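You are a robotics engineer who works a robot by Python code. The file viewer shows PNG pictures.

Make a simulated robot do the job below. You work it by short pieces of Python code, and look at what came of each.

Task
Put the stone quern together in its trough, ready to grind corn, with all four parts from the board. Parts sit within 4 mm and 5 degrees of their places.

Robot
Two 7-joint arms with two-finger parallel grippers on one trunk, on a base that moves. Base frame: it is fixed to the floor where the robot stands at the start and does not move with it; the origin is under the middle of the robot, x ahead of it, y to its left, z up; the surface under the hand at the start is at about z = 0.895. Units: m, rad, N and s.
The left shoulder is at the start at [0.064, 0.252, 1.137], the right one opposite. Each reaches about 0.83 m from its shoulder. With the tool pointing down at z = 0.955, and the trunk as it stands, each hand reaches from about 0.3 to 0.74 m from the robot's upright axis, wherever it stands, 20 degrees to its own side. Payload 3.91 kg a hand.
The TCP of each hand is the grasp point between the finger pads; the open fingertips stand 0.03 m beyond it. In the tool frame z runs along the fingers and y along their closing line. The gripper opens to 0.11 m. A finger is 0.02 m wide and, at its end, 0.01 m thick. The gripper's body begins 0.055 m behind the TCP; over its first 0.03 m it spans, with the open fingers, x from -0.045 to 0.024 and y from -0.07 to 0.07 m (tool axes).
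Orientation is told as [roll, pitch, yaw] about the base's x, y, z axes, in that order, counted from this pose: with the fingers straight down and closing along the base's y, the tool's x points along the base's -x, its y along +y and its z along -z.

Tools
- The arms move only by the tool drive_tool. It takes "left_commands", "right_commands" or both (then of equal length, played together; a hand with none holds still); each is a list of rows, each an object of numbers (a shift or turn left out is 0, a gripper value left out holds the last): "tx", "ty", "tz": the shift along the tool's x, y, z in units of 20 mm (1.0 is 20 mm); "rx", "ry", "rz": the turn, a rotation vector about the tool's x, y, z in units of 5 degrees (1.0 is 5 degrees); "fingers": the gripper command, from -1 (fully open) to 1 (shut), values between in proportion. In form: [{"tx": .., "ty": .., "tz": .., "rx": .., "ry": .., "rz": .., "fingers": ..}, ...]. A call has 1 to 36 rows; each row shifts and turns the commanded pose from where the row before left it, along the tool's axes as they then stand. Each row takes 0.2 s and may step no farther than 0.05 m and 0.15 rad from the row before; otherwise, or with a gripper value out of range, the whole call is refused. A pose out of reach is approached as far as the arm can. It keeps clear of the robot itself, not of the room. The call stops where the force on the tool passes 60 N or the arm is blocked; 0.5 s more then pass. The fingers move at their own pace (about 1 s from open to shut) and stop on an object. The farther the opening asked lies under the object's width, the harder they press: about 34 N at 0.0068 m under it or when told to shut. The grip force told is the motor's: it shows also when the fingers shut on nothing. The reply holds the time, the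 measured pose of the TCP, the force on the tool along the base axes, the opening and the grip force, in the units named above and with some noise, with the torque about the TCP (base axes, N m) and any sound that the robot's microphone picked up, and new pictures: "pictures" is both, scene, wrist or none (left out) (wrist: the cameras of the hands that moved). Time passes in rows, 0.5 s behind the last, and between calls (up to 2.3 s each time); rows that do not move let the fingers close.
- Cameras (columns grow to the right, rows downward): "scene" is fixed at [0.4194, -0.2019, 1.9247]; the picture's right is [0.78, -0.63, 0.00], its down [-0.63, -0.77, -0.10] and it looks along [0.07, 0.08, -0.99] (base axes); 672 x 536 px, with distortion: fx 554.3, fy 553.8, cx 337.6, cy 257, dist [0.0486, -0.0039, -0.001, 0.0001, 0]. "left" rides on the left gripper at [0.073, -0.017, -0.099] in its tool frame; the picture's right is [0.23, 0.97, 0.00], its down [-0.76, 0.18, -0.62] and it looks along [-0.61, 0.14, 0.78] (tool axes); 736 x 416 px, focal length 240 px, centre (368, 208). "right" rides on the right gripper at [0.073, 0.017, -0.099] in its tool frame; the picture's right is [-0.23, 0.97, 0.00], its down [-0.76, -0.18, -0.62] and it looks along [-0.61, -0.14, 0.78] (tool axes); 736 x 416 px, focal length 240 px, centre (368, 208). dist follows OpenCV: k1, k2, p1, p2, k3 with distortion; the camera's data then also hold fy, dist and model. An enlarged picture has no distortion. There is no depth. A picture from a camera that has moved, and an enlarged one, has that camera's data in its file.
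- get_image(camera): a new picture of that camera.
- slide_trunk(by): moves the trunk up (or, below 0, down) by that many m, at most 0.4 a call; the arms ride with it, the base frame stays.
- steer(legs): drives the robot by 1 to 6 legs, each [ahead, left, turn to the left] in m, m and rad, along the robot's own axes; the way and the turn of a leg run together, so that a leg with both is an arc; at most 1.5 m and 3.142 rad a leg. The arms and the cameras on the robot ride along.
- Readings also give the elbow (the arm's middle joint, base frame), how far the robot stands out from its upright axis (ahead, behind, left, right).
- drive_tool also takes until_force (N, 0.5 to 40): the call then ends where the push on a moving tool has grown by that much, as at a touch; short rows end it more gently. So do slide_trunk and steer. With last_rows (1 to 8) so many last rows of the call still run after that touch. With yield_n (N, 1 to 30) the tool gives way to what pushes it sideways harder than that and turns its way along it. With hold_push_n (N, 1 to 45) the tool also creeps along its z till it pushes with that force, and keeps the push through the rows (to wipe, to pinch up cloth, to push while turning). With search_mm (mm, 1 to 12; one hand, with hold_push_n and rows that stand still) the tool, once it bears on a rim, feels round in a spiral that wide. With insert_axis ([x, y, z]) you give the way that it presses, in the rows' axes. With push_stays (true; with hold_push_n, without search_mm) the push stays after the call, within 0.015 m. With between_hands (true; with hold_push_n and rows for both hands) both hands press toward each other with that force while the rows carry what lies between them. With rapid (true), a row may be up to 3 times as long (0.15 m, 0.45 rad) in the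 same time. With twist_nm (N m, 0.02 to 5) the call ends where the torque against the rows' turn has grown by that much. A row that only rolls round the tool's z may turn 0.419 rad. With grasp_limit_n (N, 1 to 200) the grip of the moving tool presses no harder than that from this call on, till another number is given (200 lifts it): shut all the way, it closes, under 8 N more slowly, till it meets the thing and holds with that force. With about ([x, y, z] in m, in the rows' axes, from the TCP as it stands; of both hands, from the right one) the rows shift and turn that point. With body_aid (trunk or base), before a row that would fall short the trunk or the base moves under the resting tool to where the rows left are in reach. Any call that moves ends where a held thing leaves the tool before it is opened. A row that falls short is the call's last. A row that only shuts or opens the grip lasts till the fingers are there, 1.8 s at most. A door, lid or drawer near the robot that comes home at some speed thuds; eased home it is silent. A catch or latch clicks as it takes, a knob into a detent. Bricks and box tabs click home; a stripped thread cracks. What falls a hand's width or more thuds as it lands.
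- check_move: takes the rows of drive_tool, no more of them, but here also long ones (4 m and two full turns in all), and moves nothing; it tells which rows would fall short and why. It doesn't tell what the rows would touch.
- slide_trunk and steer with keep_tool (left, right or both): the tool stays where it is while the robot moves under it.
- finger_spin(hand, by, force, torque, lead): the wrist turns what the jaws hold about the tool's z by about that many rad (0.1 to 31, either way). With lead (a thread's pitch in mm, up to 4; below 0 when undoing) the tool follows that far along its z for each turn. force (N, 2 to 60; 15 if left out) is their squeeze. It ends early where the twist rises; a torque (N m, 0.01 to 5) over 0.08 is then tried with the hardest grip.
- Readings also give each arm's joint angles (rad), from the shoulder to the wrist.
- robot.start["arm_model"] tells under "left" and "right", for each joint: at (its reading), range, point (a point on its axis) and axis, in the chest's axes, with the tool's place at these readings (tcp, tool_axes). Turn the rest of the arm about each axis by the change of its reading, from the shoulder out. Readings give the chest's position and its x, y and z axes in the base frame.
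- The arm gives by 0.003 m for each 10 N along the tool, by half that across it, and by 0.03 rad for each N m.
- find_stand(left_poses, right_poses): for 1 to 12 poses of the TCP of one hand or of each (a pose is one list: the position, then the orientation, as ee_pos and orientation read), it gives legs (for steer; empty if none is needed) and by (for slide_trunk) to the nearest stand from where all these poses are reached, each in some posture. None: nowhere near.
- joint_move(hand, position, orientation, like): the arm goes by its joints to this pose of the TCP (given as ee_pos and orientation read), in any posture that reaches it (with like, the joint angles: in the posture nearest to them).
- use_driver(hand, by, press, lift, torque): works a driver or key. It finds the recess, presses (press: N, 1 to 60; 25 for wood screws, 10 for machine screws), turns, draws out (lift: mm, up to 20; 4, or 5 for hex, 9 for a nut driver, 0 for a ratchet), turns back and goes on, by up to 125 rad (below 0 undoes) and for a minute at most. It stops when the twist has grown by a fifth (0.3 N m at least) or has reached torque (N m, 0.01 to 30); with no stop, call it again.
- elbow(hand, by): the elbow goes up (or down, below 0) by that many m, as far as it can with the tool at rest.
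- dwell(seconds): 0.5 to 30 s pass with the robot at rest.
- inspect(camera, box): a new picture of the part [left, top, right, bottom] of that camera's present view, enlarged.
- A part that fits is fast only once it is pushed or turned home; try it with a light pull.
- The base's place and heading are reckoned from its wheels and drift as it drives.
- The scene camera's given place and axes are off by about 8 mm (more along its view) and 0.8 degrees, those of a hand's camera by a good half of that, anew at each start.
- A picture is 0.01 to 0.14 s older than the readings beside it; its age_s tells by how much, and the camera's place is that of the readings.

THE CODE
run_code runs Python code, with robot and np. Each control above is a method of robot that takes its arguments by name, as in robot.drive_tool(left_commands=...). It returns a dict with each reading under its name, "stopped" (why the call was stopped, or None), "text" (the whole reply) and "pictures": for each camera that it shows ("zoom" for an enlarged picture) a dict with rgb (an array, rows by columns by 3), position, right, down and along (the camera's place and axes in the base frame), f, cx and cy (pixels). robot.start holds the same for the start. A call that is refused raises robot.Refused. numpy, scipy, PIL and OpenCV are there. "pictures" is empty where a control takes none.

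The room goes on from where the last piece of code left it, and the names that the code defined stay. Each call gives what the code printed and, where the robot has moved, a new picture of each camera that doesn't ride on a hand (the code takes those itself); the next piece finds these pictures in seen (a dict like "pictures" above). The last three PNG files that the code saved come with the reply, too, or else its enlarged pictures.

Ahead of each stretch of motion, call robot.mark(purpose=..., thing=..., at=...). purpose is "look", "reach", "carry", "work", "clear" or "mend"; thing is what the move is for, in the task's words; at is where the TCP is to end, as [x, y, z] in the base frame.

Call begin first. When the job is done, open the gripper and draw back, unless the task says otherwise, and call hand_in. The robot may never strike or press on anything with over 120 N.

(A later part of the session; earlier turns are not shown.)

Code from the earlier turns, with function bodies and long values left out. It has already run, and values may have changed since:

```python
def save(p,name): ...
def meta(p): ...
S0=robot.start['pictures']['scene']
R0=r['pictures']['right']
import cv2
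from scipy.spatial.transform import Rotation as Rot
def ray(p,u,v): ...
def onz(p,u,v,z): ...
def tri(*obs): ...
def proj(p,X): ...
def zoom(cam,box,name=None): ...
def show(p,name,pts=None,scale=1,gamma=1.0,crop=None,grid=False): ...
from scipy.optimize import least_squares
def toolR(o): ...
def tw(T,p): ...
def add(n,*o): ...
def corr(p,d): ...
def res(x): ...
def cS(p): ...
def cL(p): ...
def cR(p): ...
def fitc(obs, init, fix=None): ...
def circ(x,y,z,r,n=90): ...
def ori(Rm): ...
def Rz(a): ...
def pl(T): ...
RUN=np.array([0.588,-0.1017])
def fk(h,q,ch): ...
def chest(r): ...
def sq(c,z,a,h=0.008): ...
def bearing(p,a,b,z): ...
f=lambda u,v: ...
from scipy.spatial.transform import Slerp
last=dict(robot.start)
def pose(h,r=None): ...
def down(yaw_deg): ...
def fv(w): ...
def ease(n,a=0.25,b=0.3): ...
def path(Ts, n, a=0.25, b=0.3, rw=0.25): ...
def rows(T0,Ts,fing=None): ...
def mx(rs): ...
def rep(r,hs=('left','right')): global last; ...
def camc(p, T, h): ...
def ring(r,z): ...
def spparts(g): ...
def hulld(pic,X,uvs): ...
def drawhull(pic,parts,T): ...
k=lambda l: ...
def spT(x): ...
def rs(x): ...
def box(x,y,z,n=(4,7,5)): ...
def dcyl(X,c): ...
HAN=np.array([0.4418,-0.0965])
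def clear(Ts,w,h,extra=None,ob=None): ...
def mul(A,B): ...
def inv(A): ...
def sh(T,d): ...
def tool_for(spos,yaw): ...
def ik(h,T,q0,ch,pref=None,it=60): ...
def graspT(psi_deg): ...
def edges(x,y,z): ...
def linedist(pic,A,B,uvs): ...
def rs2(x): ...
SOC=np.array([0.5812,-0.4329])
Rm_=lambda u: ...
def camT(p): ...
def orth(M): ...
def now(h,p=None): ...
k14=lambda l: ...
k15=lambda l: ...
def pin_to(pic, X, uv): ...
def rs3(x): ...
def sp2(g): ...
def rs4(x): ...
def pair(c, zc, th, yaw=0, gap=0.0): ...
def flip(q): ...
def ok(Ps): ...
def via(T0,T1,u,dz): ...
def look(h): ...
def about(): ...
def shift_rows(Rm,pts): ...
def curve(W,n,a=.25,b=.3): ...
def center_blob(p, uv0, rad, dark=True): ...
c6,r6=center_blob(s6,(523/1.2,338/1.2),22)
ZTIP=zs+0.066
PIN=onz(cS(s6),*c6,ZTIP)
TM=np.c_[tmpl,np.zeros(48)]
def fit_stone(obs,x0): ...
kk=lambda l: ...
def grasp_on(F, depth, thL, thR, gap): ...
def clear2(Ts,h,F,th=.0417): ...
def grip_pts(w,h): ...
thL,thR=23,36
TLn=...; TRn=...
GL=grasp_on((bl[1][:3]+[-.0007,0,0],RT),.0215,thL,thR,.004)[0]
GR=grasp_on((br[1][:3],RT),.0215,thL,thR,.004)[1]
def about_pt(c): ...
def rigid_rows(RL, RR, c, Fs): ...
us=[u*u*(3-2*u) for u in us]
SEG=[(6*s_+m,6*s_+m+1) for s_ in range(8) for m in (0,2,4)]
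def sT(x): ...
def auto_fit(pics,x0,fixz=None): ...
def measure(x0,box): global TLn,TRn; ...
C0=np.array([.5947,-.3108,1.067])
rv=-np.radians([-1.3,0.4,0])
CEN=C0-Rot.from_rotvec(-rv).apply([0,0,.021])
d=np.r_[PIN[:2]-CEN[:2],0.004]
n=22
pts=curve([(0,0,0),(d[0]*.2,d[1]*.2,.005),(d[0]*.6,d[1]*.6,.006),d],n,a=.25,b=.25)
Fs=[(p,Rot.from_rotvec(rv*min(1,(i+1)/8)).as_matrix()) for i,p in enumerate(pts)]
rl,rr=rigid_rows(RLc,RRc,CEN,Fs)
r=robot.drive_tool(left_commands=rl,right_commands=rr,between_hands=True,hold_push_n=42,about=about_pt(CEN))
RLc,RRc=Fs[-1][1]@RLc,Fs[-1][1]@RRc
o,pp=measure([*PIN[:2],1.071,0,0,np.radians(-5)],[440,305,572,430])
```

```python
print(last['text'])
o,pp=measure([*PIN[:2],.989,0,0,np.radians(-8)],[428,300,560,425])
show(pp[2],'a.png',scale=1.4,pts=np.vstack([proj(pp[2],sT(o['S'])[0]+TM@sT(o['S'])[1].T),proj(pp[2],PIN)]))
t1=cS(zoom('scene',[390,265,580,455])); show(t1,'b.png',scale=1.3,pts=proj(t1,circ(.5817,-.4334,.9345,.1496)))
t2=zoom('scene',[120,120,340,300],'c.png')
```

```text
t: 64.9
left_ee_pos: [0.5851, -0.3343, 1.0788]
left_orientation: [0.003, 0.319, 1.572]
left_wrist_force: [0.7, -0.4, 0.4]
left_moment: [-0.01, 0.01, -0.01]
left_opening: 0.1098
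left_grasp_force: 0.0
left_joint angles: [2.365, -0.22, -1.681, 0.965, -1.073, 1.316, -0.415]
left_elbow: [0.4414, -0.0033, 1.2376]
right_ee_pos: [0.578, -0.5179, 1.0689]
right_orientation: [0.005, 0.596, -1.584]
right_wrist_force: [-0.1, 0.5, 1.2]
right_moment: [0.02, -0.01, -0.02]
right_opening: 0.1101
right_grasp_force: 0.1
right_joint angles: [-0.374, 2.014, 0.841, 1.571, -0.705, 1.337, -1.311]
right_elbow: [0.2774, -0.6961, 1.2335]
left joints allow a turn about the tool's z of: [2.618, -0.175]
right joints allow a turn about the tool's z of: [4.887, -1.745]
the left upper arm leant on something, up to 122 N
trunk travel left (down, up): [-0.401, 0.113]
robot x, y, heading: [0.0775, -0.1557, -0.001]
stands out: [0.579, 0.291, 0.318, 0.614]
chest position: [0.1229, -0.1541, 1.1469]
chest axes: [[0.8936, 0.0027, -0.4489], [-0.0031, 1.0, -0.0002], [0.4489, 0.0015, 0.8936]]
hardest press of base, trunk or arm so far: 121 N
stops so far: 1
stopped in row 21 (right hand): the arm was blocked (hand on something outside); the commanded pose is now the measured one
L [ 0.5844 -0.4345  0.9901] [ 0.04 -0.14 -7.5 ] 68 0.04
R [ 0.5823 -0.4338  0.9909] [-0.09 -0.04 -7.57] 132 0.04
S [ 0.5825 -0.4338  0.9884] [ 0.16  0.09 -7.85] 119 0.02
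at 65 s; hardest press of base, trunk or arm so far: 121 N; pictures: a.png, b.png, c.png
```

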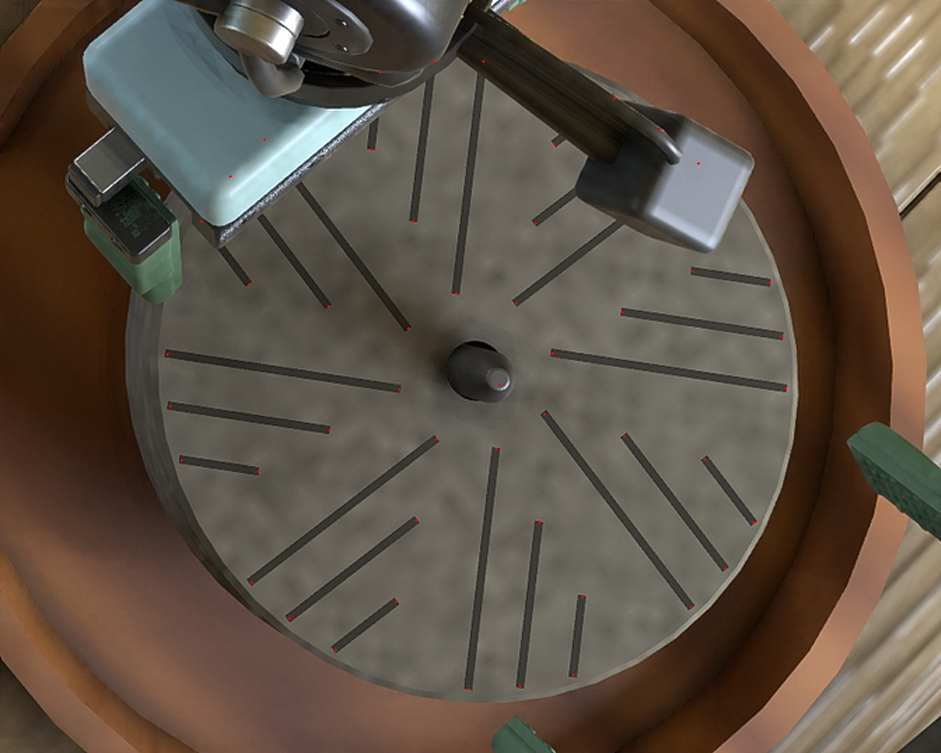

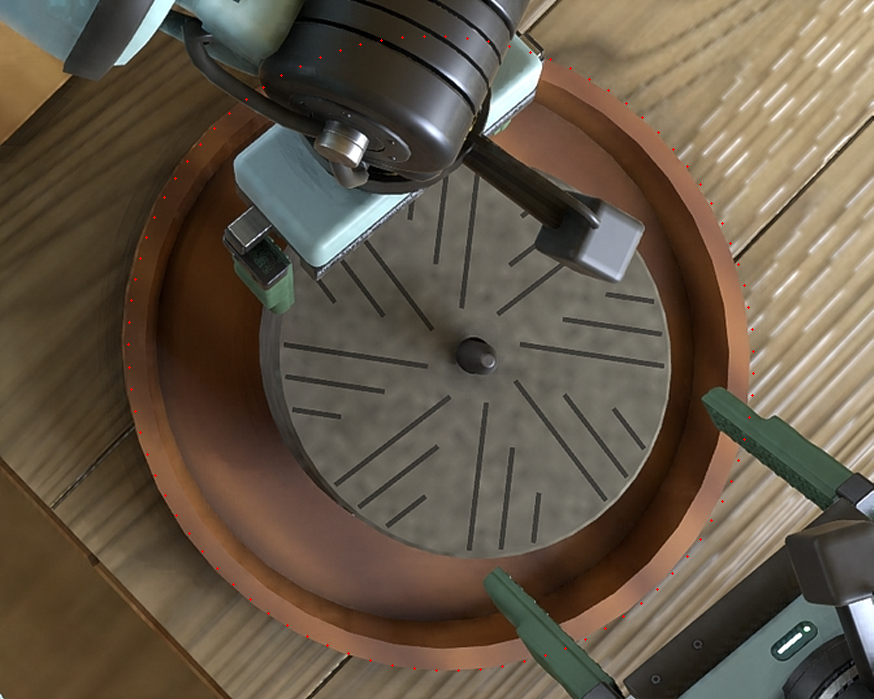

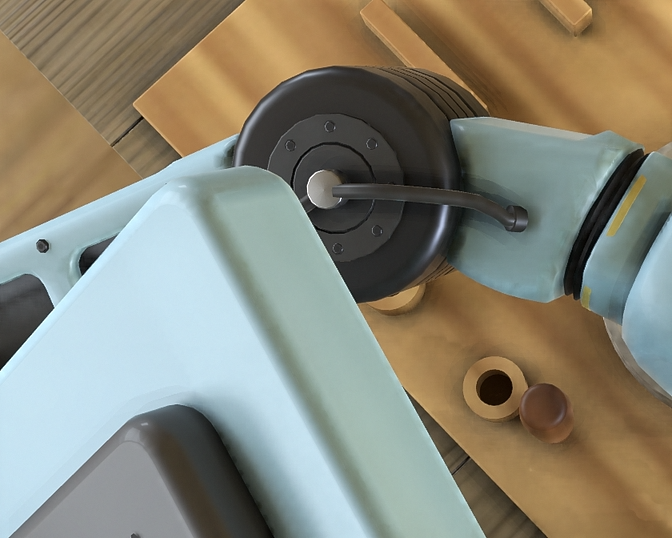

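```python
s10=zoom('scene',[462,340,518,385]); save(s10,'c.png')
c10,r10=center_blob(s10,c6+[-2,-5],21); PIN2=onz(cS(s10),*c10,ZTIP); print(c10,r10,PIN2)
BEDC=np.array([.5825,-.4338]); TH=np.radians(42); CH=chest(last)
OB={'handle':(*HAN,.0145,.905,1.032),'runner':(*RUN,.0897,.905,.974),'bed':(*BEDC,.0897,.905,.9895),'pin':(*PIN2[:2],.007,.95,1.019),'ring1':(.4293,-.055,.021,.905,.93),'trough':(*SOC,.15,.895,.935)}
HL,HR=pair(RUN,.990,TH,gap=.014)
sl_=lambda A,B,u:Slerp([0,1],Rot.from_matrix([A[1],B[1]]))(u).as_matrix()
PL=path([TLn,(np.r_[.587,-.10,1.07],sl_(TLn,HL,.7)),HL],14); PR=path([TRn,(np.r_[.583,-.40,1.08],sl_(TRn,HR,.4)),(np.r_[.587,-.28,1.06],sl_(TRn,HR,.8)),HR],14)
cl,cr=clear(PL,.11,'left'),clear(PR,.11,'right'); print(cl,cr,sep='\n')
rl,rr=rows(TLn,PL),rows(TRn,PR); GL,GR=pair(RUN,.95,TH,gap=-.009)
cm=robot.check_move(left_commands=rl+rows(HL,[GL,sh(GL,(0,-.06,.11))]),right_commands=rr+rows(HR,[GR,sh(GR,(0,-.06,.11))]))['text']; print(cm,mx(rl),mx(rr))
q=np.array(last['left_joint angles'])
for T in PL[:5]+[GL,sh(GL,(0,-.06,.11))]:
    q,e1,e2=ik('left',T,q,CH); print(q.round(2))
print(clear([pair(RUN,.95,TH,gap=.004)[1]],.11,'right'))
```

```text
[436.4767 274.3741] 21.9152706777589 [ 0.581  -0.4327  1.0172]
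{'handle': 0.065, 'runner': 0.0191, 'bed': 0.0652, 'pin': 0.1001, 'ring1': 0.0976, 'trough': 0.1126, 'zmin': 0.9766}
{'handle': 0.1061, 'runner': 0.0197, 'bed': 0.0521, 'pin': 0.056, 'ring1': 0.1523, 'trough': 0.0881, 'zmin': 0.9766}
every row is in reach (np.float64(0.0336), np.float64(0.04)) (np.float64(0.03), np.float64(0.013))
[ 2.36 -0.18 -1.67  1.02 -1.08  1.3  -0.4 ]
[ 2.36 -0.1  -1.67  1.13 -1.09  1.26 -0.38]
[ 2.36  0.02 -1.67  1.27 -1.1   1.22 -0.36]
[ 2.35  0.14 -1.66  1.39 -1.11  1.18 -0.37]
[ 2.34  0.26 -1.65  1.49 -1.11  1.15 -0.38]
[ 2.02  0.88 -1.64  1.78 -1.06  0.95 -0.87]
[ 2.22  0.73 -1.58  1.75 -1.    1.04 -0.65]
{'handle': 0.0988, 'runner': 0.0032, 'bed': 0.0422, 'pin': 0.0847, 'ring1': 0.1334, 'trough': 0.0481, 'zmin': 0.9366}
at 65 s; hardest press of base, trunk or arm so far: 121 N; pictures: scene, c.png
```

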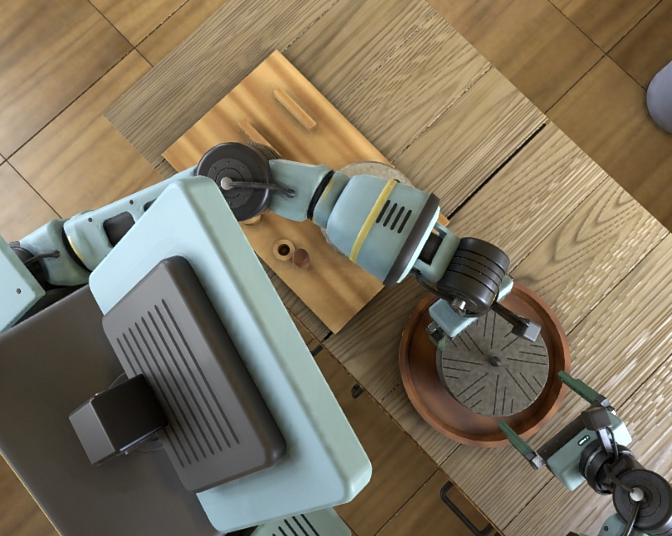

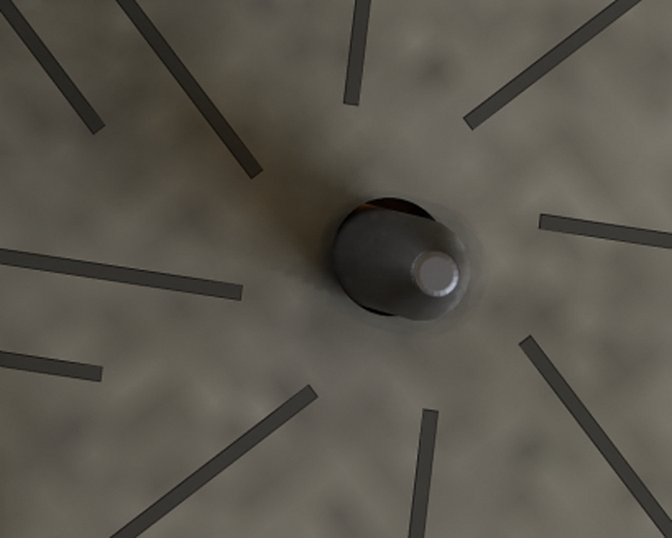

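```python
robot.mark(purpose='reach',thing='runner stone',at=[float(v) for v in pair(RUN,.95,TH)[1][0]])
r=robot.drive_tool(left_commands=rl,right_commands=rr); rep(r); print(r['left_joint angles'],r['right_joint angles'])
TLn,TRn=now('left'),now('right'); print(TLn[0],HL[0],ori(TLn[1]),ori(HL[1])); print(TRn[0],HR[0],ori(TRn[1]),ori(HR[1]))
RC=[(0,0,0,.0847),(0,0,0,.0417),(0,0,-.0136,.0279),(0,0,-.028,.0075)]
def runner_pts(F): return np.vstack([F[0]+circ(*c,60)@F[1].T for c in RC])
F0=(np.r_[RUN,.9736],np.eye(3))
n1=camc(zoom('left',[190,0,590,226]),TLn,'left'); n2=camc(zoom('right',[150,0,550,226]),TRn,'right')
show(n1,'a.png',scale=1.5,gamma=.9,pts=proj(n1,runner_pts(F0))); show(n2,'b.png',scale=1.5,gamma=.9,pts=proj(n2,runner_pts(F0)))
```

```text
t 68.2 stopped: None
left [0.5864, 0.0144, 1.0069] [0.004, 0.736, 1.575] F [-0.2, -0.5, -0.7] M [0.03, -0.01, 0.0] open 0.1098 0.0
right [0.5875, -0.2144, 1.0033] [-0.001, 0.732, -1.57] F [0.1, 0.8, 0.6] M [-0.01, -0.02, 0.02] open 0.1101 0.0
  left joints allow a turn about the tool's z of : [2.269, -4.363]
  right joints allow a turn about the tool's z of : [4.014, -2.269]
  the left upper arm leant on something, up to 24 N : 
  hardest press of base, trunk or arm so far : 121 N
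  stops so far : 1
[2.065, 0.939, -1.578, 1.777, -1.011, 1.061, -0.873] [-0.67, 2.539, 1.005, 1.772, -0.651, 0.66, -0.942]
[0.587  0.0129 1.0074] [0.588  0.0107 1.0056] [0.0025 0.7327 1.575 ] [0.     0.733  1.5708]
[ 0.5878 -0.2143  1.0049] [ 0.588  -0.2141  1.0056] [-0.0013  0.7318 -1.5697] [ 0.      0.733  -1.5708]
at 68 s; hardest press of base, trunk or arm so far: 121 N; pictures: scene, a.png, b.png
```

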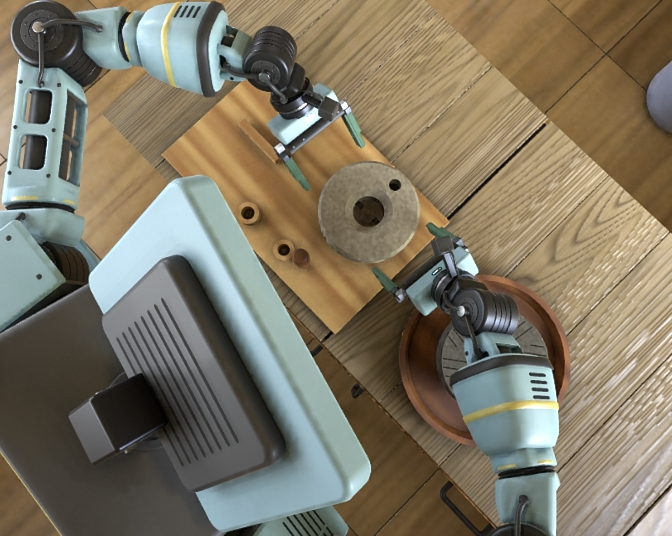

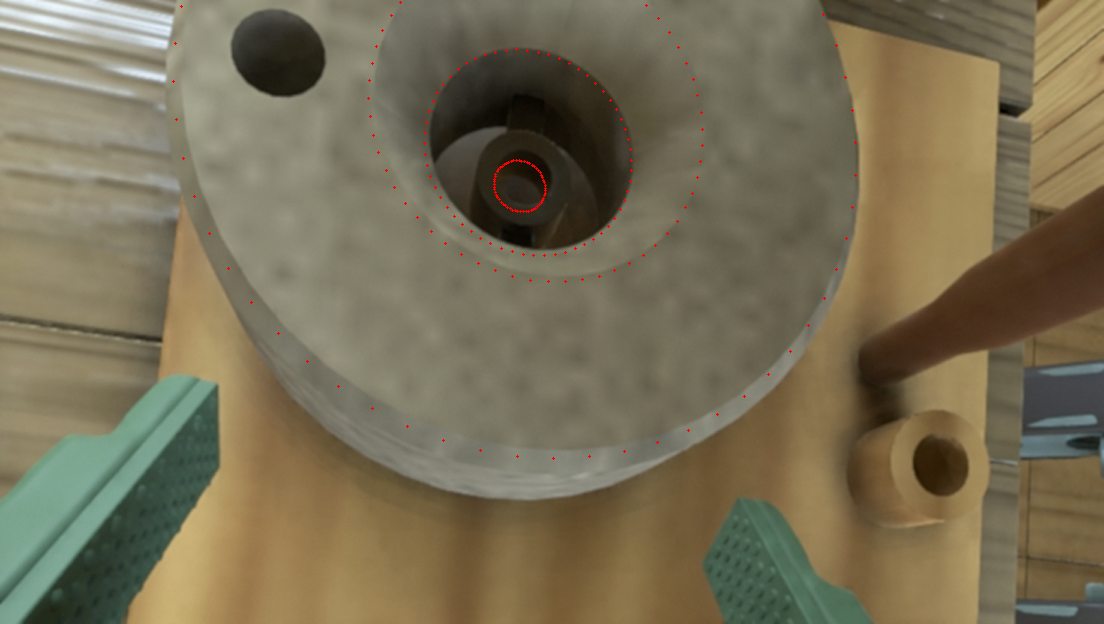

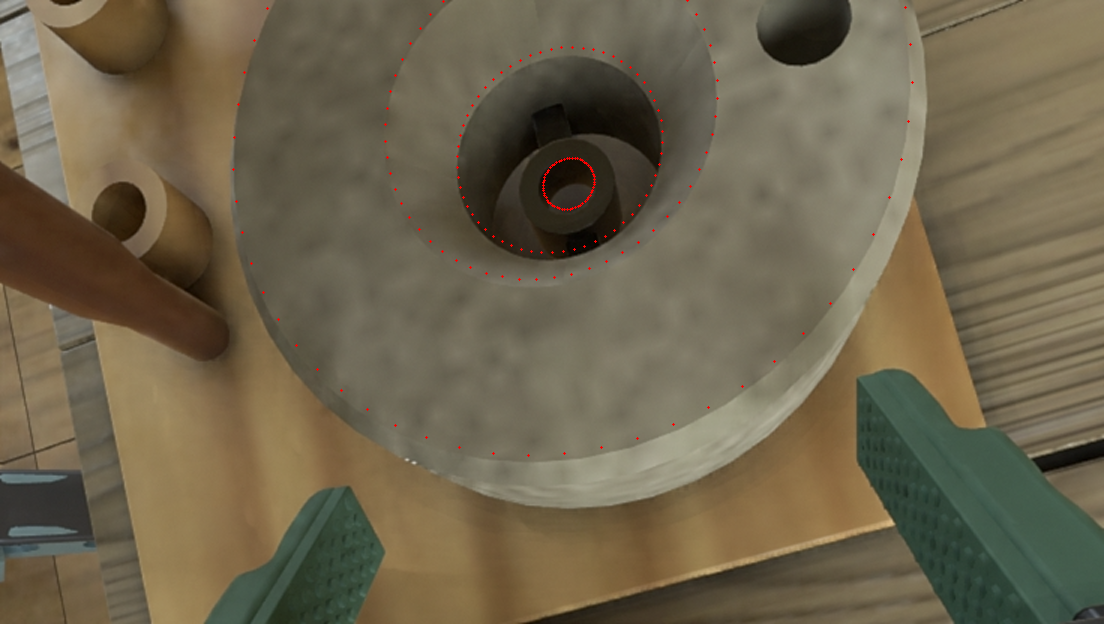

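```python
Ltop=k([(186,120),(205,200),(260,300),(340,378),(440,432),(540,449),(640,440),(740,390),(810,305),(850,200),(854,130),(830,25)])
Leye=k([(431,140),(445,85),(520,50),(600,80),(631,160),(610,222),(545,249),(470,215)])
Rtop=k([(240,100),(236,180),(255,280),(310,370),(420,443),(525,462),(640,443),(740,394),(830,308),(890,200),(910,90)])
Reye=k([(459,170),(480,100),(570,55),(640,85),(661,150),(630,220),(550,260),(485,230)])
print(fitc([(n1,Ltop)],[*RUN,.9736,.0847],{3:.0847}),fitc([(n2,Rtop)],[*RUN,.9736,.0847],{3:.0847}),fitc([(n1,Ltop),(n2,Rtop)],[*RUN,.9736,.0847]))
print(fitc([(n1,Leye)],[*RUN,.96,.0279],{2:.9605}),fitc([(n2,Reye)],[*RUN,.96,.0279],{2:.9605}),fitc([(n1,Leye),(n2,Reye)],[*RUN,.96,.0279]))
print('rynd',tri((n1,523/1.5,177/1.5),(n2,568/1.5,186/1.5)))
s11=cS(zoom('scene',[310,155,430,270])); show(s11,'a.png',scale=1.4,pts=proj(s11,runner_pts(F0)))
show(n1,'b.png',scale=3,gamma=.5,crop=(260,10,460,200),pts=Leye); show(n2,'c.png',scale=3,gamma=.5,crop=(280,10,480,200),pts=Reye)
```

```text
(array([ 0.5875, -0.1042,  0.972 ,  0.0847]), np.float64(0.0012)) (array([ 0.5875, -0.1033,  0.9729,  0.0847]), np.float64(0.0005)) (array([ 0.5876, -0.1036,  0.9729,  0.0844]), np.float64(0.0014))
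(array([ 0.587 , -0.1028,  0.9605,  0.0271]), np.float64(0.0008)) (array([ 0.588 , -0.1039,  0.9605,  0.0274]), np.float64(0.0006)) (array([ 0.5874, -0.1034,  0.9597,  0.0274]), np.float64(0.0012))
rynd (array([ 0.5878, -0.1035,  0.947 ]), [0.0003, 0.0003])
at 68 s; hardest press of base, trunk or arm so far: 121 N; pictures: a.png, b.png, c.png
```

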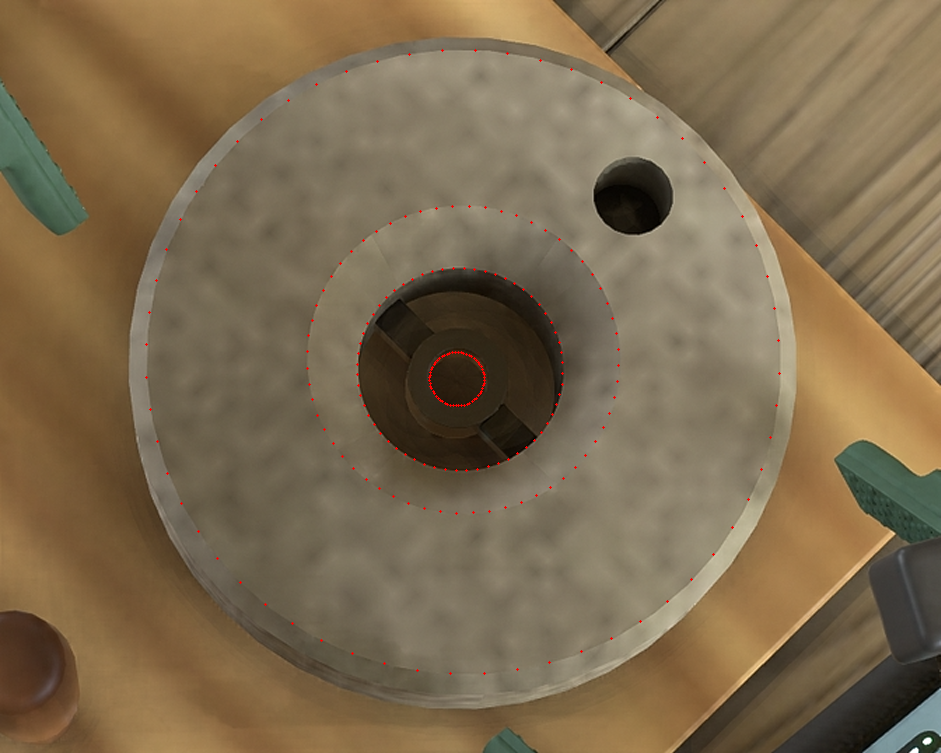

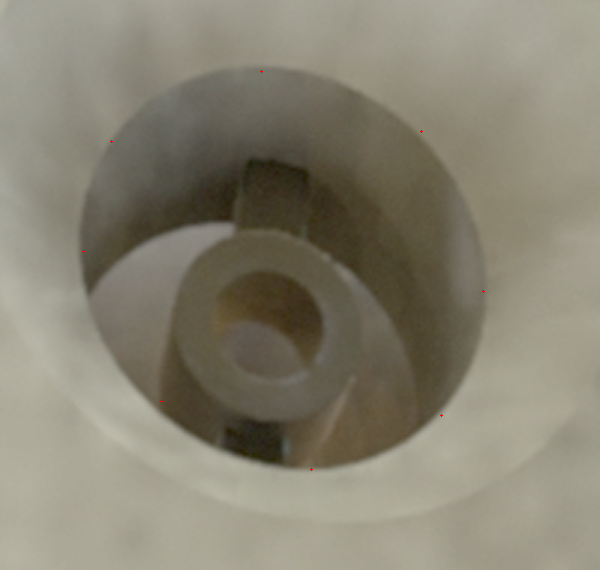

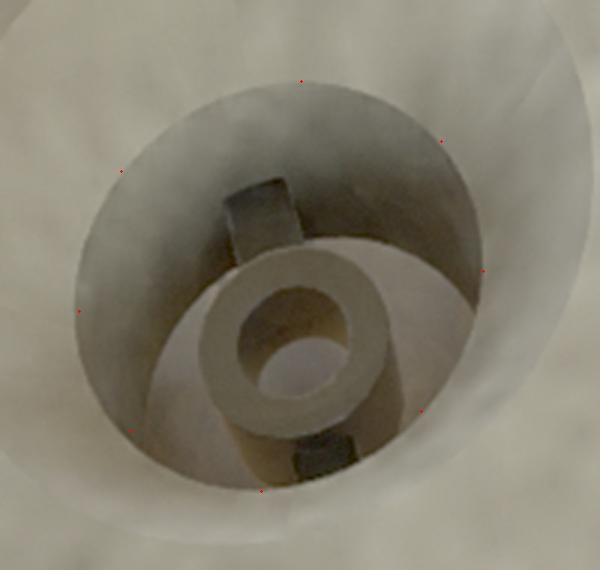

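```python
GL=pair((.5870,-.1036),.9505,TH,gap=.004)[0]; GR=pair((.5878,-.1036),.9505,TH,gap=.004)[1]
PL=path([TLn,sh(GL,(0,.004,.014)),GL],5,a=.2,b=.5); PR=path([TRn,sh(GR,(0,-.004,.014)),GR],5,a=.2,b=.5)
r=robot.drive_tool(left_commands=rows(TLn,PL),right_commands=rows(TRn,PR)); rep(r); print(GL[0],now('left')[0],GR[0],now('right')[0],r['right_joint angles'])
CEN=np.array([.5875,-.1035,.952])
if r['stopped'] is None and max(np.abs(np.r_[r['left_wrist_force'],r['right_wrist_force']]))<6:
    r=robot.drive_tool(left_commands=[{}]*7,right_commands=[{}]*7,between_hands=True,hold_push_n=42,about=about_pt(CEN),pictures='wrist'); rep(r); print(r['right_joint angles'],r['left_joint angles'])
    save(r['pictures']['left'],'a.png'); save(r['pictures']['right'],'b.png'); PG=r['pictures']
    TLg,TRg=now('left'),now('right')
```

```text
t 69.6 stopped: None
left [0.5869, -0.0012, 0.966] [0.003, 0.734, 1.573] F [0.4, 0.3, -0.5] M [0.02, 0.02, -0.02] open 0.1098 0.1
right [0.587, -0.2053, 0.9656] [-0.001, 0.732, -1.57] F [-0.6, -0.6, -0.3] M [-0.02, 0.02, 0.02] open 0.1101 0.0
  left joints allow a turn about the tool's z of : [2.094, -4.538]
  right joints allow a turn about the tool's z of : [3.84, -2.269]
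  hardest press of base, trunk or arm so far : 121 N
  stops so far : 1
[ 0.587  -0.0012  0.9661] [ 0.5868 -0.0037  0.967 ] [ 0.5878 -0.206   0.9661] [ 0.5872 -0.2064  0.9666] [-0.754, 2.56, 1.009, 1.765, -0.712, 0.6, -0.935]
t 71.1 stopped: None
left [0.5866, -0.0074, 0.9668] [0.007, 0.7, 1.573] F [-7.1, 42.1, 2.0] M [0.59, 0.1, -0.39] open 0.1099 0.1
right [0.589, -0.1978, 0.9661] [0.002, 0.699, -1.573] F [-2.8, -40.4, 3.0] M [-0.6, -0.13, 0.06] open 0.1102 0.2
  left_mean force : [-4.17, 26.13, 1.98]
  right_mean force : [-0.52, -24.75, 1.67]
  left joints allow a turn about the tool's z of : [2.269, -4.538]
  right joints allow a turn about the tool's z of : [3.665, -2.269]
  hardest press of base, trunk or arm so far : 121 N
  stops so far : 1
[-0.833, 2.555, 1.131, 1.751, -0.895, 0.674, -0.778] [2.037, 0.876, -1.642, 1.777, -1.077, 0.986, -0.846]
at 71 s; hardest press of base, trunk or arm so far: 121 N; pictures: scene, a.png, b.png
```

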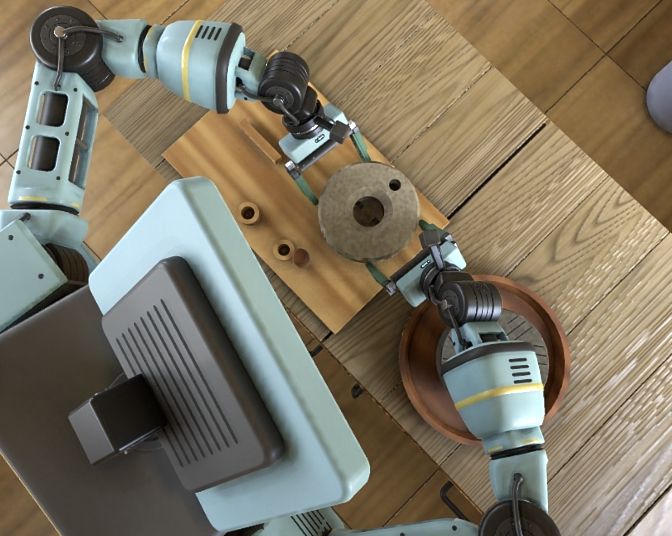

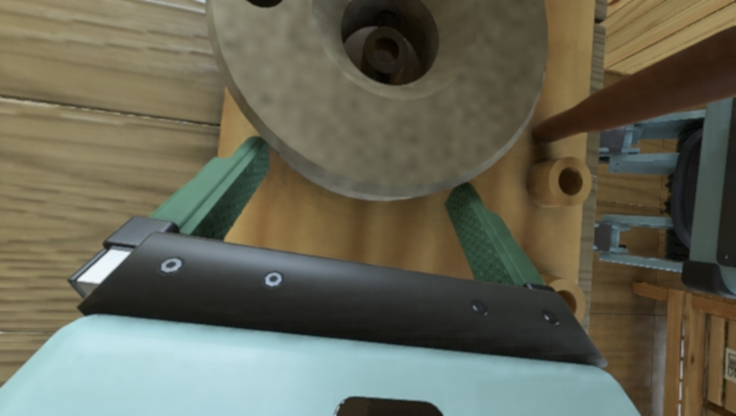

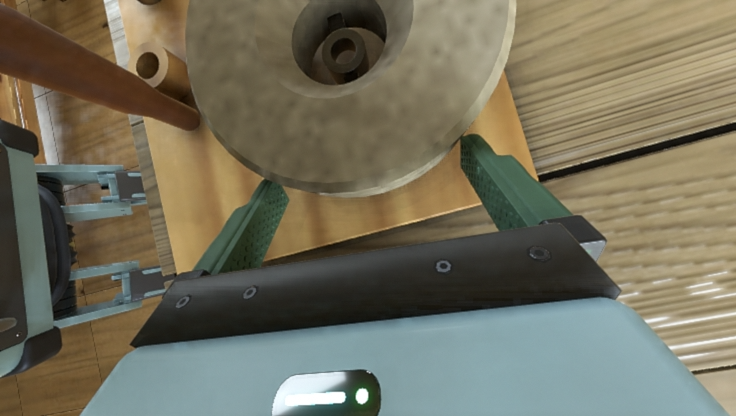

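```python
RLc,RRc=GL[1],GR[1]
pts=curve([(0,0,0),(0,-.001,.016),(-.003,-.03,.07),(-.005,-.06,.113)],20,a=.25,b=.25)
rl,rr=shift_rows(RLc,pts),shift_rows(RRc,pts); print(mx(rl))
cm=robot.check_move(left_commands=rl,right_commands=rr)['text']; print(cm)
if 'every row' in cm:
    robot.mark(purpose='carry',thing='runner stone',at=[float(v) for v in pair(PIN2[:2],1.008,TH)[1][0]])
    r=robot.drive_tool(left_commands=rl,right_commands=rr,between_hands=True,hold_push_n=42,about=about_pt(CEN),pictures='wrist'); rep(r); print(r['right_joint angles'],r['left_joint angles'],r['stands out'])
    save(r['pictures']['left'],'a.png'); save(r['pictures']['right'],'b.png'); PG2=r['pictures']
    TLn,TRn=now('left'),now('right'); print(TLn[0]-TLg[0],TRn[0]-TRg[0])
```

```text
(np.float64(0.0083), np.float64(0.0))
every row is in reach
t 75.6 stopped: None
left [0.5838, -0.0693, 1.0719] [0.015, 0.677, 1.577] F [-2.5, 41.2, -11.7] M [1.09, 0.09, -0.45] open 0.1099 0.8
right [0.586, -0.2589, 1.0724] [-0.007, 0.684, -1.582] F [2.9, -41.7, -12.4] M [-1.03, -0.12, 0.01] open 0.1102 0.6
  left joints allow a turn about the tool's z of : [2.443, -4.363]
  right joints allow a turn about the tool's z of : [4.189, -2.443]
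  hardest press of base, trunk or arm so far : 121 N
  stops so far : 1
[-0.635, 2.4, 1.192, 1.768, -0.77, 0.932, -0.803] [2.211, 0.726, -1.553, 1.752, -1.04, 1.107, -0.609] [0.58, 0.29, 0.517, 0.533]
[-0.0004 -0.0613  0.1072] [-0.0019 -0.0607  0.1046]
at 76 s; hardest press of base, trunk or arm so far: 121 N; pictures: scene, a.png, b.png
```

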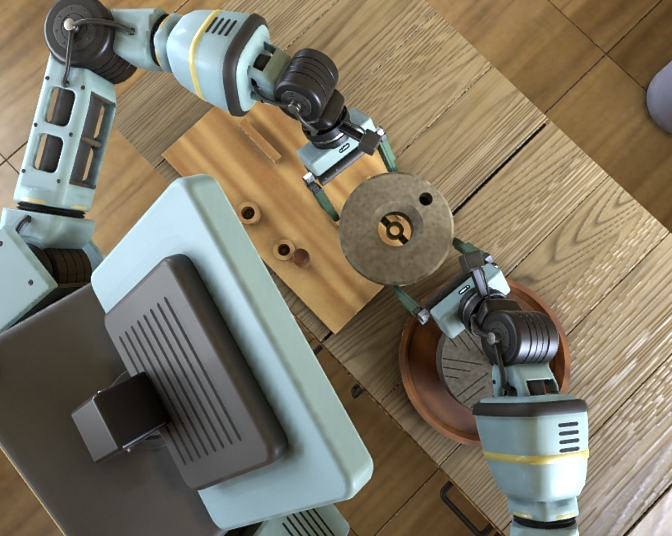

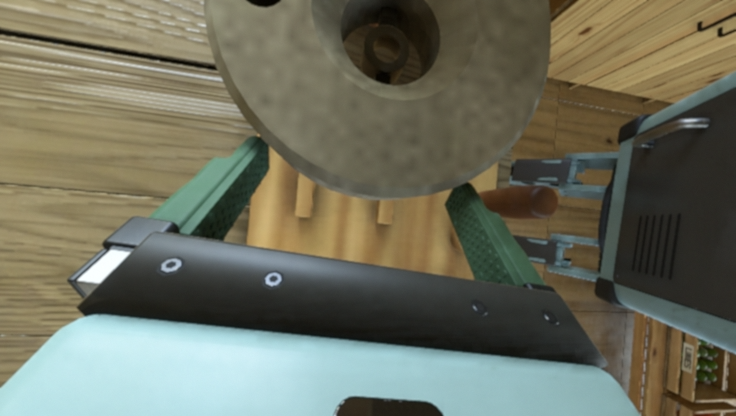

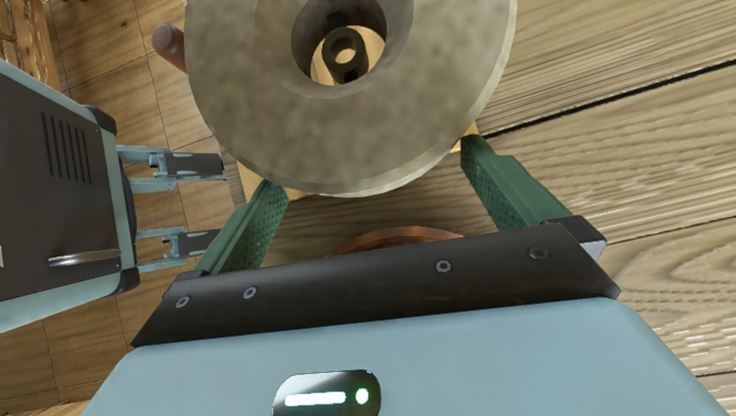

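```python
pR0=cR(R0)
for nm,uv in (('base near edge',(100,245)),('base',(100,277)),('cage',(25,370)),('disc',(90,300))): print(nm,[onz(pR0,*uv,z_)[:2] for z_ in (.895,1.0,1.1,1.2)])
print(last['right_elbow'])
show(R0,'b.png',scale=3,crop=(0,200,250,416))
s12=cS(zoom('scene',[330,165,462,290]))
c,rad=center_blob(s12,proj(s12,onz(cS(S0),395.5,229,1.065))[0],s12['f']*.0275/.865); EY=onz(s12,*c,.960+.1055); print(c,rad,EY)
show(s12,'a.png',scale=1.4,pts=proj(s12,runner_pts((EY+[0,0,.0136],np.eye(3)))))
```

```text
base near edge [array([ 0.5958, -1.0788]), array([ 0.5236, -0.8835]), array([ 0.4548, -0.6974]), array([ 0.386 , -0.5114])]
base [array([ 0.7175, -1.2152]), array([ 0.6173, -0.9884]), array([ 0.5218, -0.7725]), array([ 0.4264, -0.5566])]
cage [array([ 1.3095, -2.3802]), array([ 1.073 , -1.8854]), array([ 0.8478, -1.4142]), array([ 0.6227, -0.9429])]
disc [array([ 0.8204, -1.3744]), array([ 0.6965, -1.1111]), array([ 0.5785, -0.8602]), array([ 0.4605, -0.6094])]
[0.3808, -0.6111, 1.2437]
[334.3468 274.1696] 74.44967476783191 [ 0.5852 -0.1627  1.0655]
at 76 s; hardest press of base, trunk or arm so far: 121 N; pictures: b.png, a.png
```

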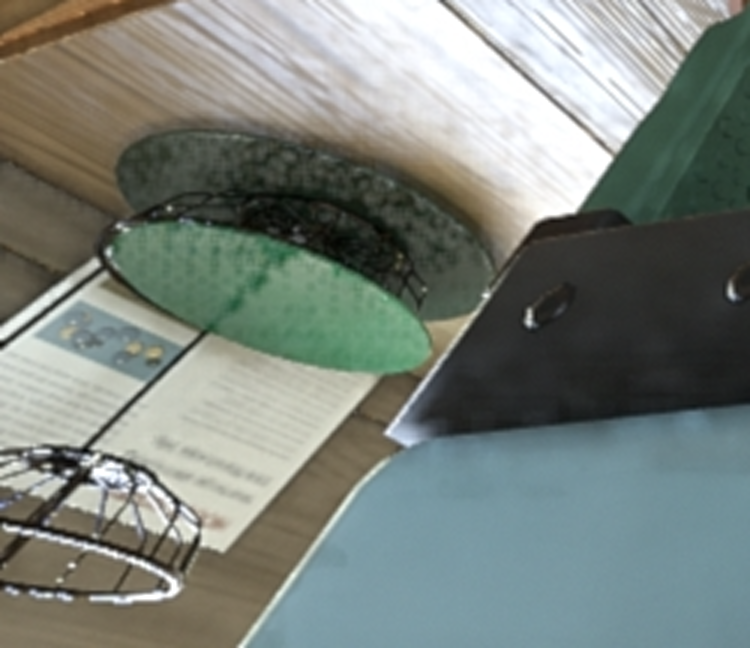

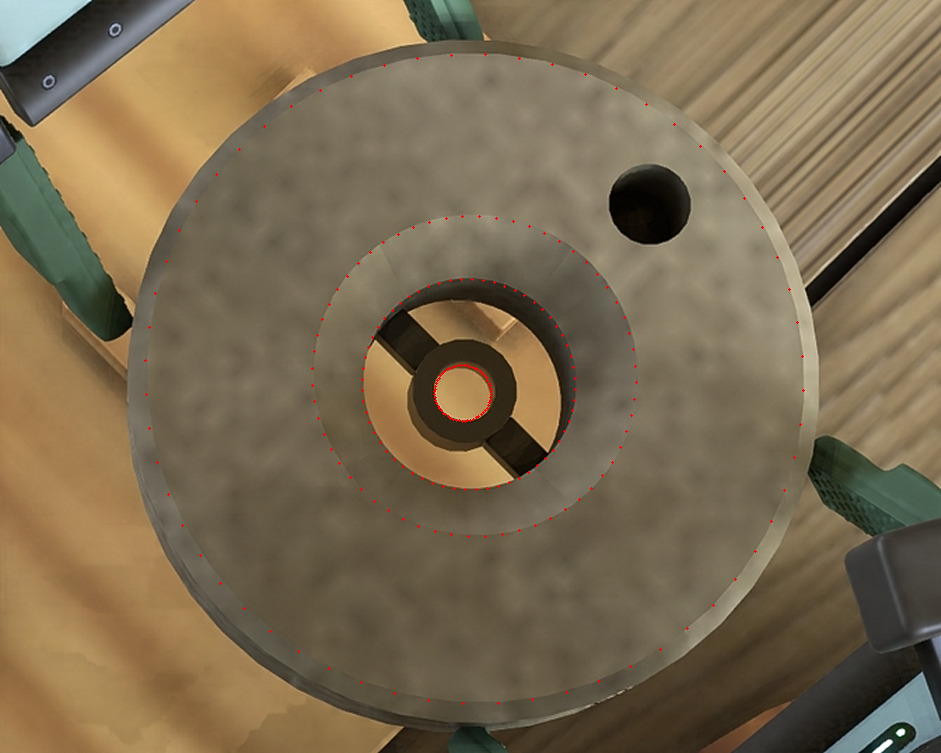

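```python
TLa,TRa=TLn,TRn
r=robot.steer(legs=[[float(PIN2[0]-EY[0]),float(PIN2[1]-EY[1]),0.0]]); rep(r); print(r['robot x, y, heading'])
TLn,TRn=now('left'),now('right'); print(TLn[0]-TLa[0],TRn[0]-TRa[0])
s13=cS(zoom('scene',[445,308,577,433])); show(s13,'a.png',scale=1.4,gamma=.8,pts=proj(s13,PIN2))
n1=camc(zoom('left',[190,0,590,226]),TLn,'left'); n2=camc(zoom('right',[150,0,550,226]),TRn,'right')
show(n1,'b.png',scale=1.5,gamma=.7); show(n2,'c.png',scale=1.5,gamma=.7)
```

```text
t 85.5 stopped: None
left [0.5817, -0.3429, 1.0719] [0.014, 0.679, 1.578] F [-2.4, 41.3, -12.2] M [1.06, 0.06, -0.4] open 0.1099 0.8
right [0.5863, -0.5324, 1.072] [-0.007, 0.685, -1.577] F [2.6, -42.1, -12.7] M [-1.03, -0.11, 0.05] open 0.1102 0.7
  hardest press of base, trunk or arm so far : 121 N
  stops so far : 1
[0.0758, -0.428, 0.011]
[-0.0023 -0.2767 -0.0032] [-0.0011 -0.2746 -0.0001]
at 85 s; hardest press of base, trunk or arm so far: 121 N; pictures: scene, a.png, b.png, c.png
```

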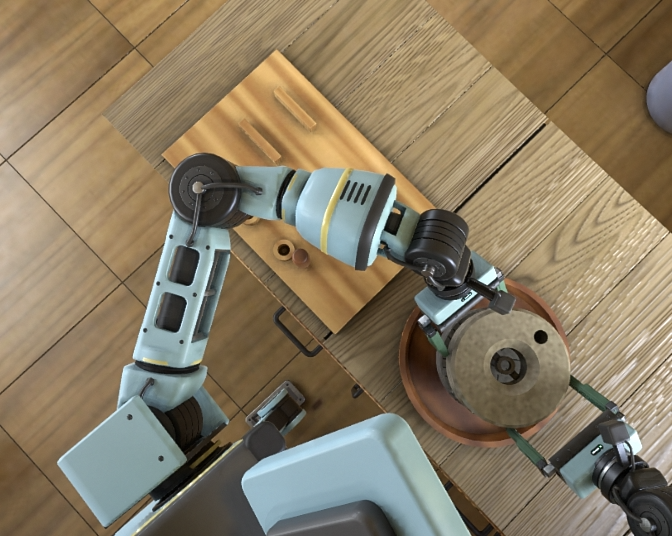

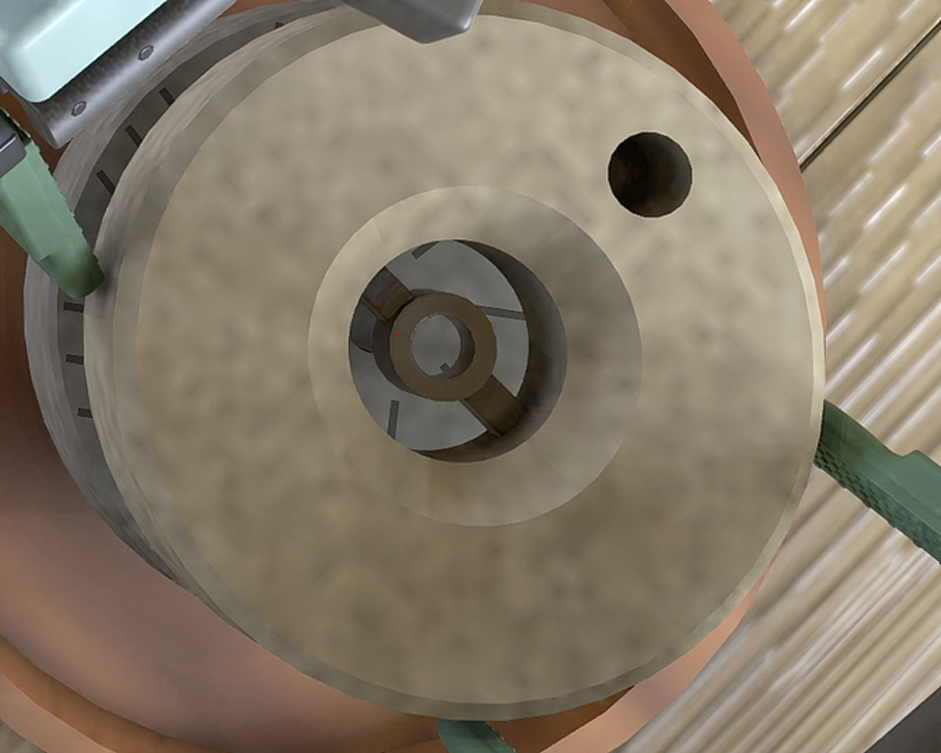

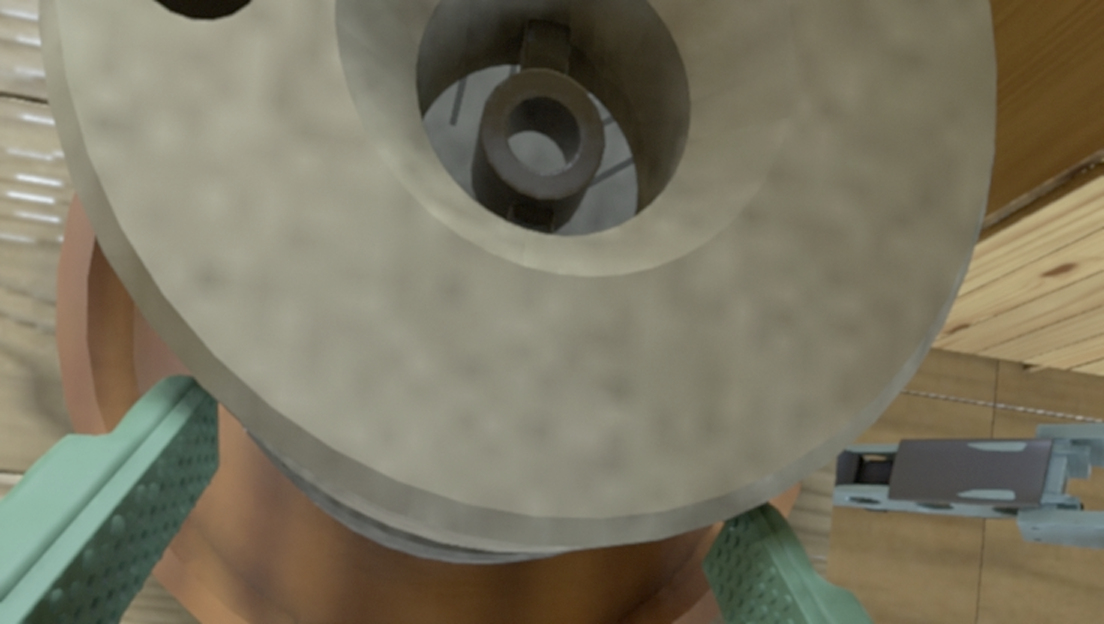

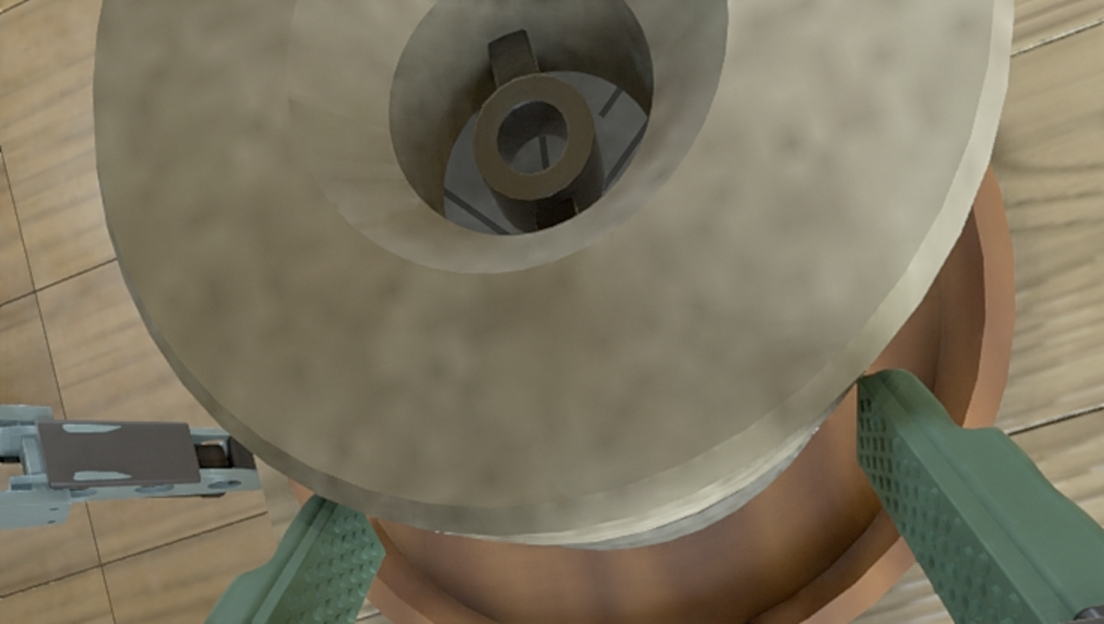

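```python
ry,_=tri((n1,541/1.5,134/1.5),(n2,533/1.5,137/1.5)); print('rynd by hands',ry)
cr_,rr_=center_blob(s13,(443/1.4,346/1.4),38); ce,re_=center_blob(s13,(457/1.4,350/1.4),78); cf,rf_=center_blob(s13,(474/1.4,355/1.4),120); print(cr_,rr_,ce,re_,cf,rf_)
for zt_ in (1.076,1.078,1.080): print(zt_,onz(s13,*cr_,zt_-.026),onz(s13,*ce,zt_-.0133),onz(s13,*cf,zt_))
def fit_plane_circ(obs,x0):
    def f(x):
        F=(x[:3],Rot.from_rotvec([x[3],x[4],0]).as_matrix()); r=[]
        for p,(dz,rad),l in obs:
            for uv in l:
                o,d=ray(p,*uv); ol=(o-F[0])@F[1]; dl=d@F[1]; X=ol+dl*(dz-ol[2])/dl[2]; r.append((np.hypot(*X[:2])-rad)*1000)
        return np.array(r)
    s=least_squares(f,np.r_[x0,0,0]); return s.x[:3],np.degrees(s.x[3:]),np.abs(s.fun).max()
Lt=k([(62,50),(85,150),(125,245),(200,337),(330,450),(450,500),(570,518),(700,502),(810,455),(905,375),(975,240)])
Le=k([(417,70),(425,125),(470,197),(560,235),(640,210),(690,110),(672,35)])
Rt=k([(105,200),(160,345),(250,440),(360,493),(470,509),(600,490),(750,425),(850,340),(940,200),(990,50)])
Re=k([(389,120),(405,185),(450,223),(510,235),(590,200),(640,135),(653,70),(430,12)])
print('L',fit_plane_circ([(n1,(0,.0845),Lt),(n1,(-.0133,.0274),Le)],[.583,-.438,1.077]))
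print('R',fit_plane_circ([(n2,(0,.0845),Rt),(n2,(-.0133,.0274),Re)],[.583,-.438,1.077]))
St=k([(137,340),(180,180),(300,52),(600,45),(740,150),(812,350),(790,500),(680,650),(490,706),(300,648),(180,520)])
print('S',fit_plane_circ([(s13,(0,.0847),St)],[.583,-.438,1.077]))
print(PIN2)
```

```text
rynd by hands [ 0.5847 -0.4382  1.053 ]
[316.3141 248.3248] 38.986691718989896 [327.0956 249.7901] 78.79231590134764 [350.6608 266.6874] 107.12274860087784
1.076 [ 0.5816 -0.4352  1.05  ] [ 0.5819 -0.4349  1.0627] [ 0.582  -0.4411  1.076 ]
1.078 [ 0.5812 -0.4347  1.052 ] [ 0.5815 -0.4343  1.0647] [ 0.5816 -0.4406  1.078 ]
1.08 [ 0.5808 -0.4342  1.054 ] [ 0.5812 -0.4338  1.0667] [ 0.5812 -0.44    1.08  ]
L (array([ 0.5842, -0.4398,  1.0766]), array([1.073, 1.173]), np.float64(0.618250132548917))
R (array([ 0.5838, -0.4381,  1.0786]), array([-2.007 , -0.8372]), np.float64(0.8724833840554231))
S (array([ 0.5891, -0.4383,  1.026 ]), array([-0.5431,  2.7411]), np.float64(0.7515889776925216))
[ 0.581  -0.4327  1.0172]
at 85 s; hardest press of base, trunk or arm so far: 121 N; pictures: none, as the robot has not moved
```

```python
RLc,RRc=Rz(.004)@GL[1],Rz(.004)@GR[1]
CEN=np.array([.584,-.438,1.057]); dxy=PIN2[:2]-np.array([.5813,-.4348])
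pts=curve([(0,0,0),(*dxy,-.012),(*dxy,-.030)],8,a=.2,b=.2)
r=robot.drive_tool(left_commands=shift_rows(RLc,pts),right_commands=shift_rows(RRc,pts),between_hands=True,hold_push_n=42,about=about_pt(CEN)); rep(r)
s14=cS(zoom('scene',[470,335,534,390])); show(s14,'a.png',scale=1.2,gamma=.7,pts=proj(s14,PIN2))
```

```text
t 87.5 stopped: None
left [0.5815, -0.341, 1.0405] [0.014, 0.679, 1.578] F [-1.9, 42.5, -13.1] M [1.04, 0.06, -0.39] open 0.1099 0.4
right [0.5837, -0.529, 1.0428] [-0.008, 0.685, -1.577] F [2.8, -42.1, -12.2] M [-1.03, -0.09, 0.03] open 0.1102 0.1
  left joints allow a turn about the tool's z of : [2.443, -4.363]
  right joints allow a turn about the tool's z of : [4.189, -2.443]
  hardest press of base, trunk or arm so far : 121 N
  stops so far : 1
at 88 s; hardest press of base, trunk or arm so far: 121 N; pictures: scene, a.png
```

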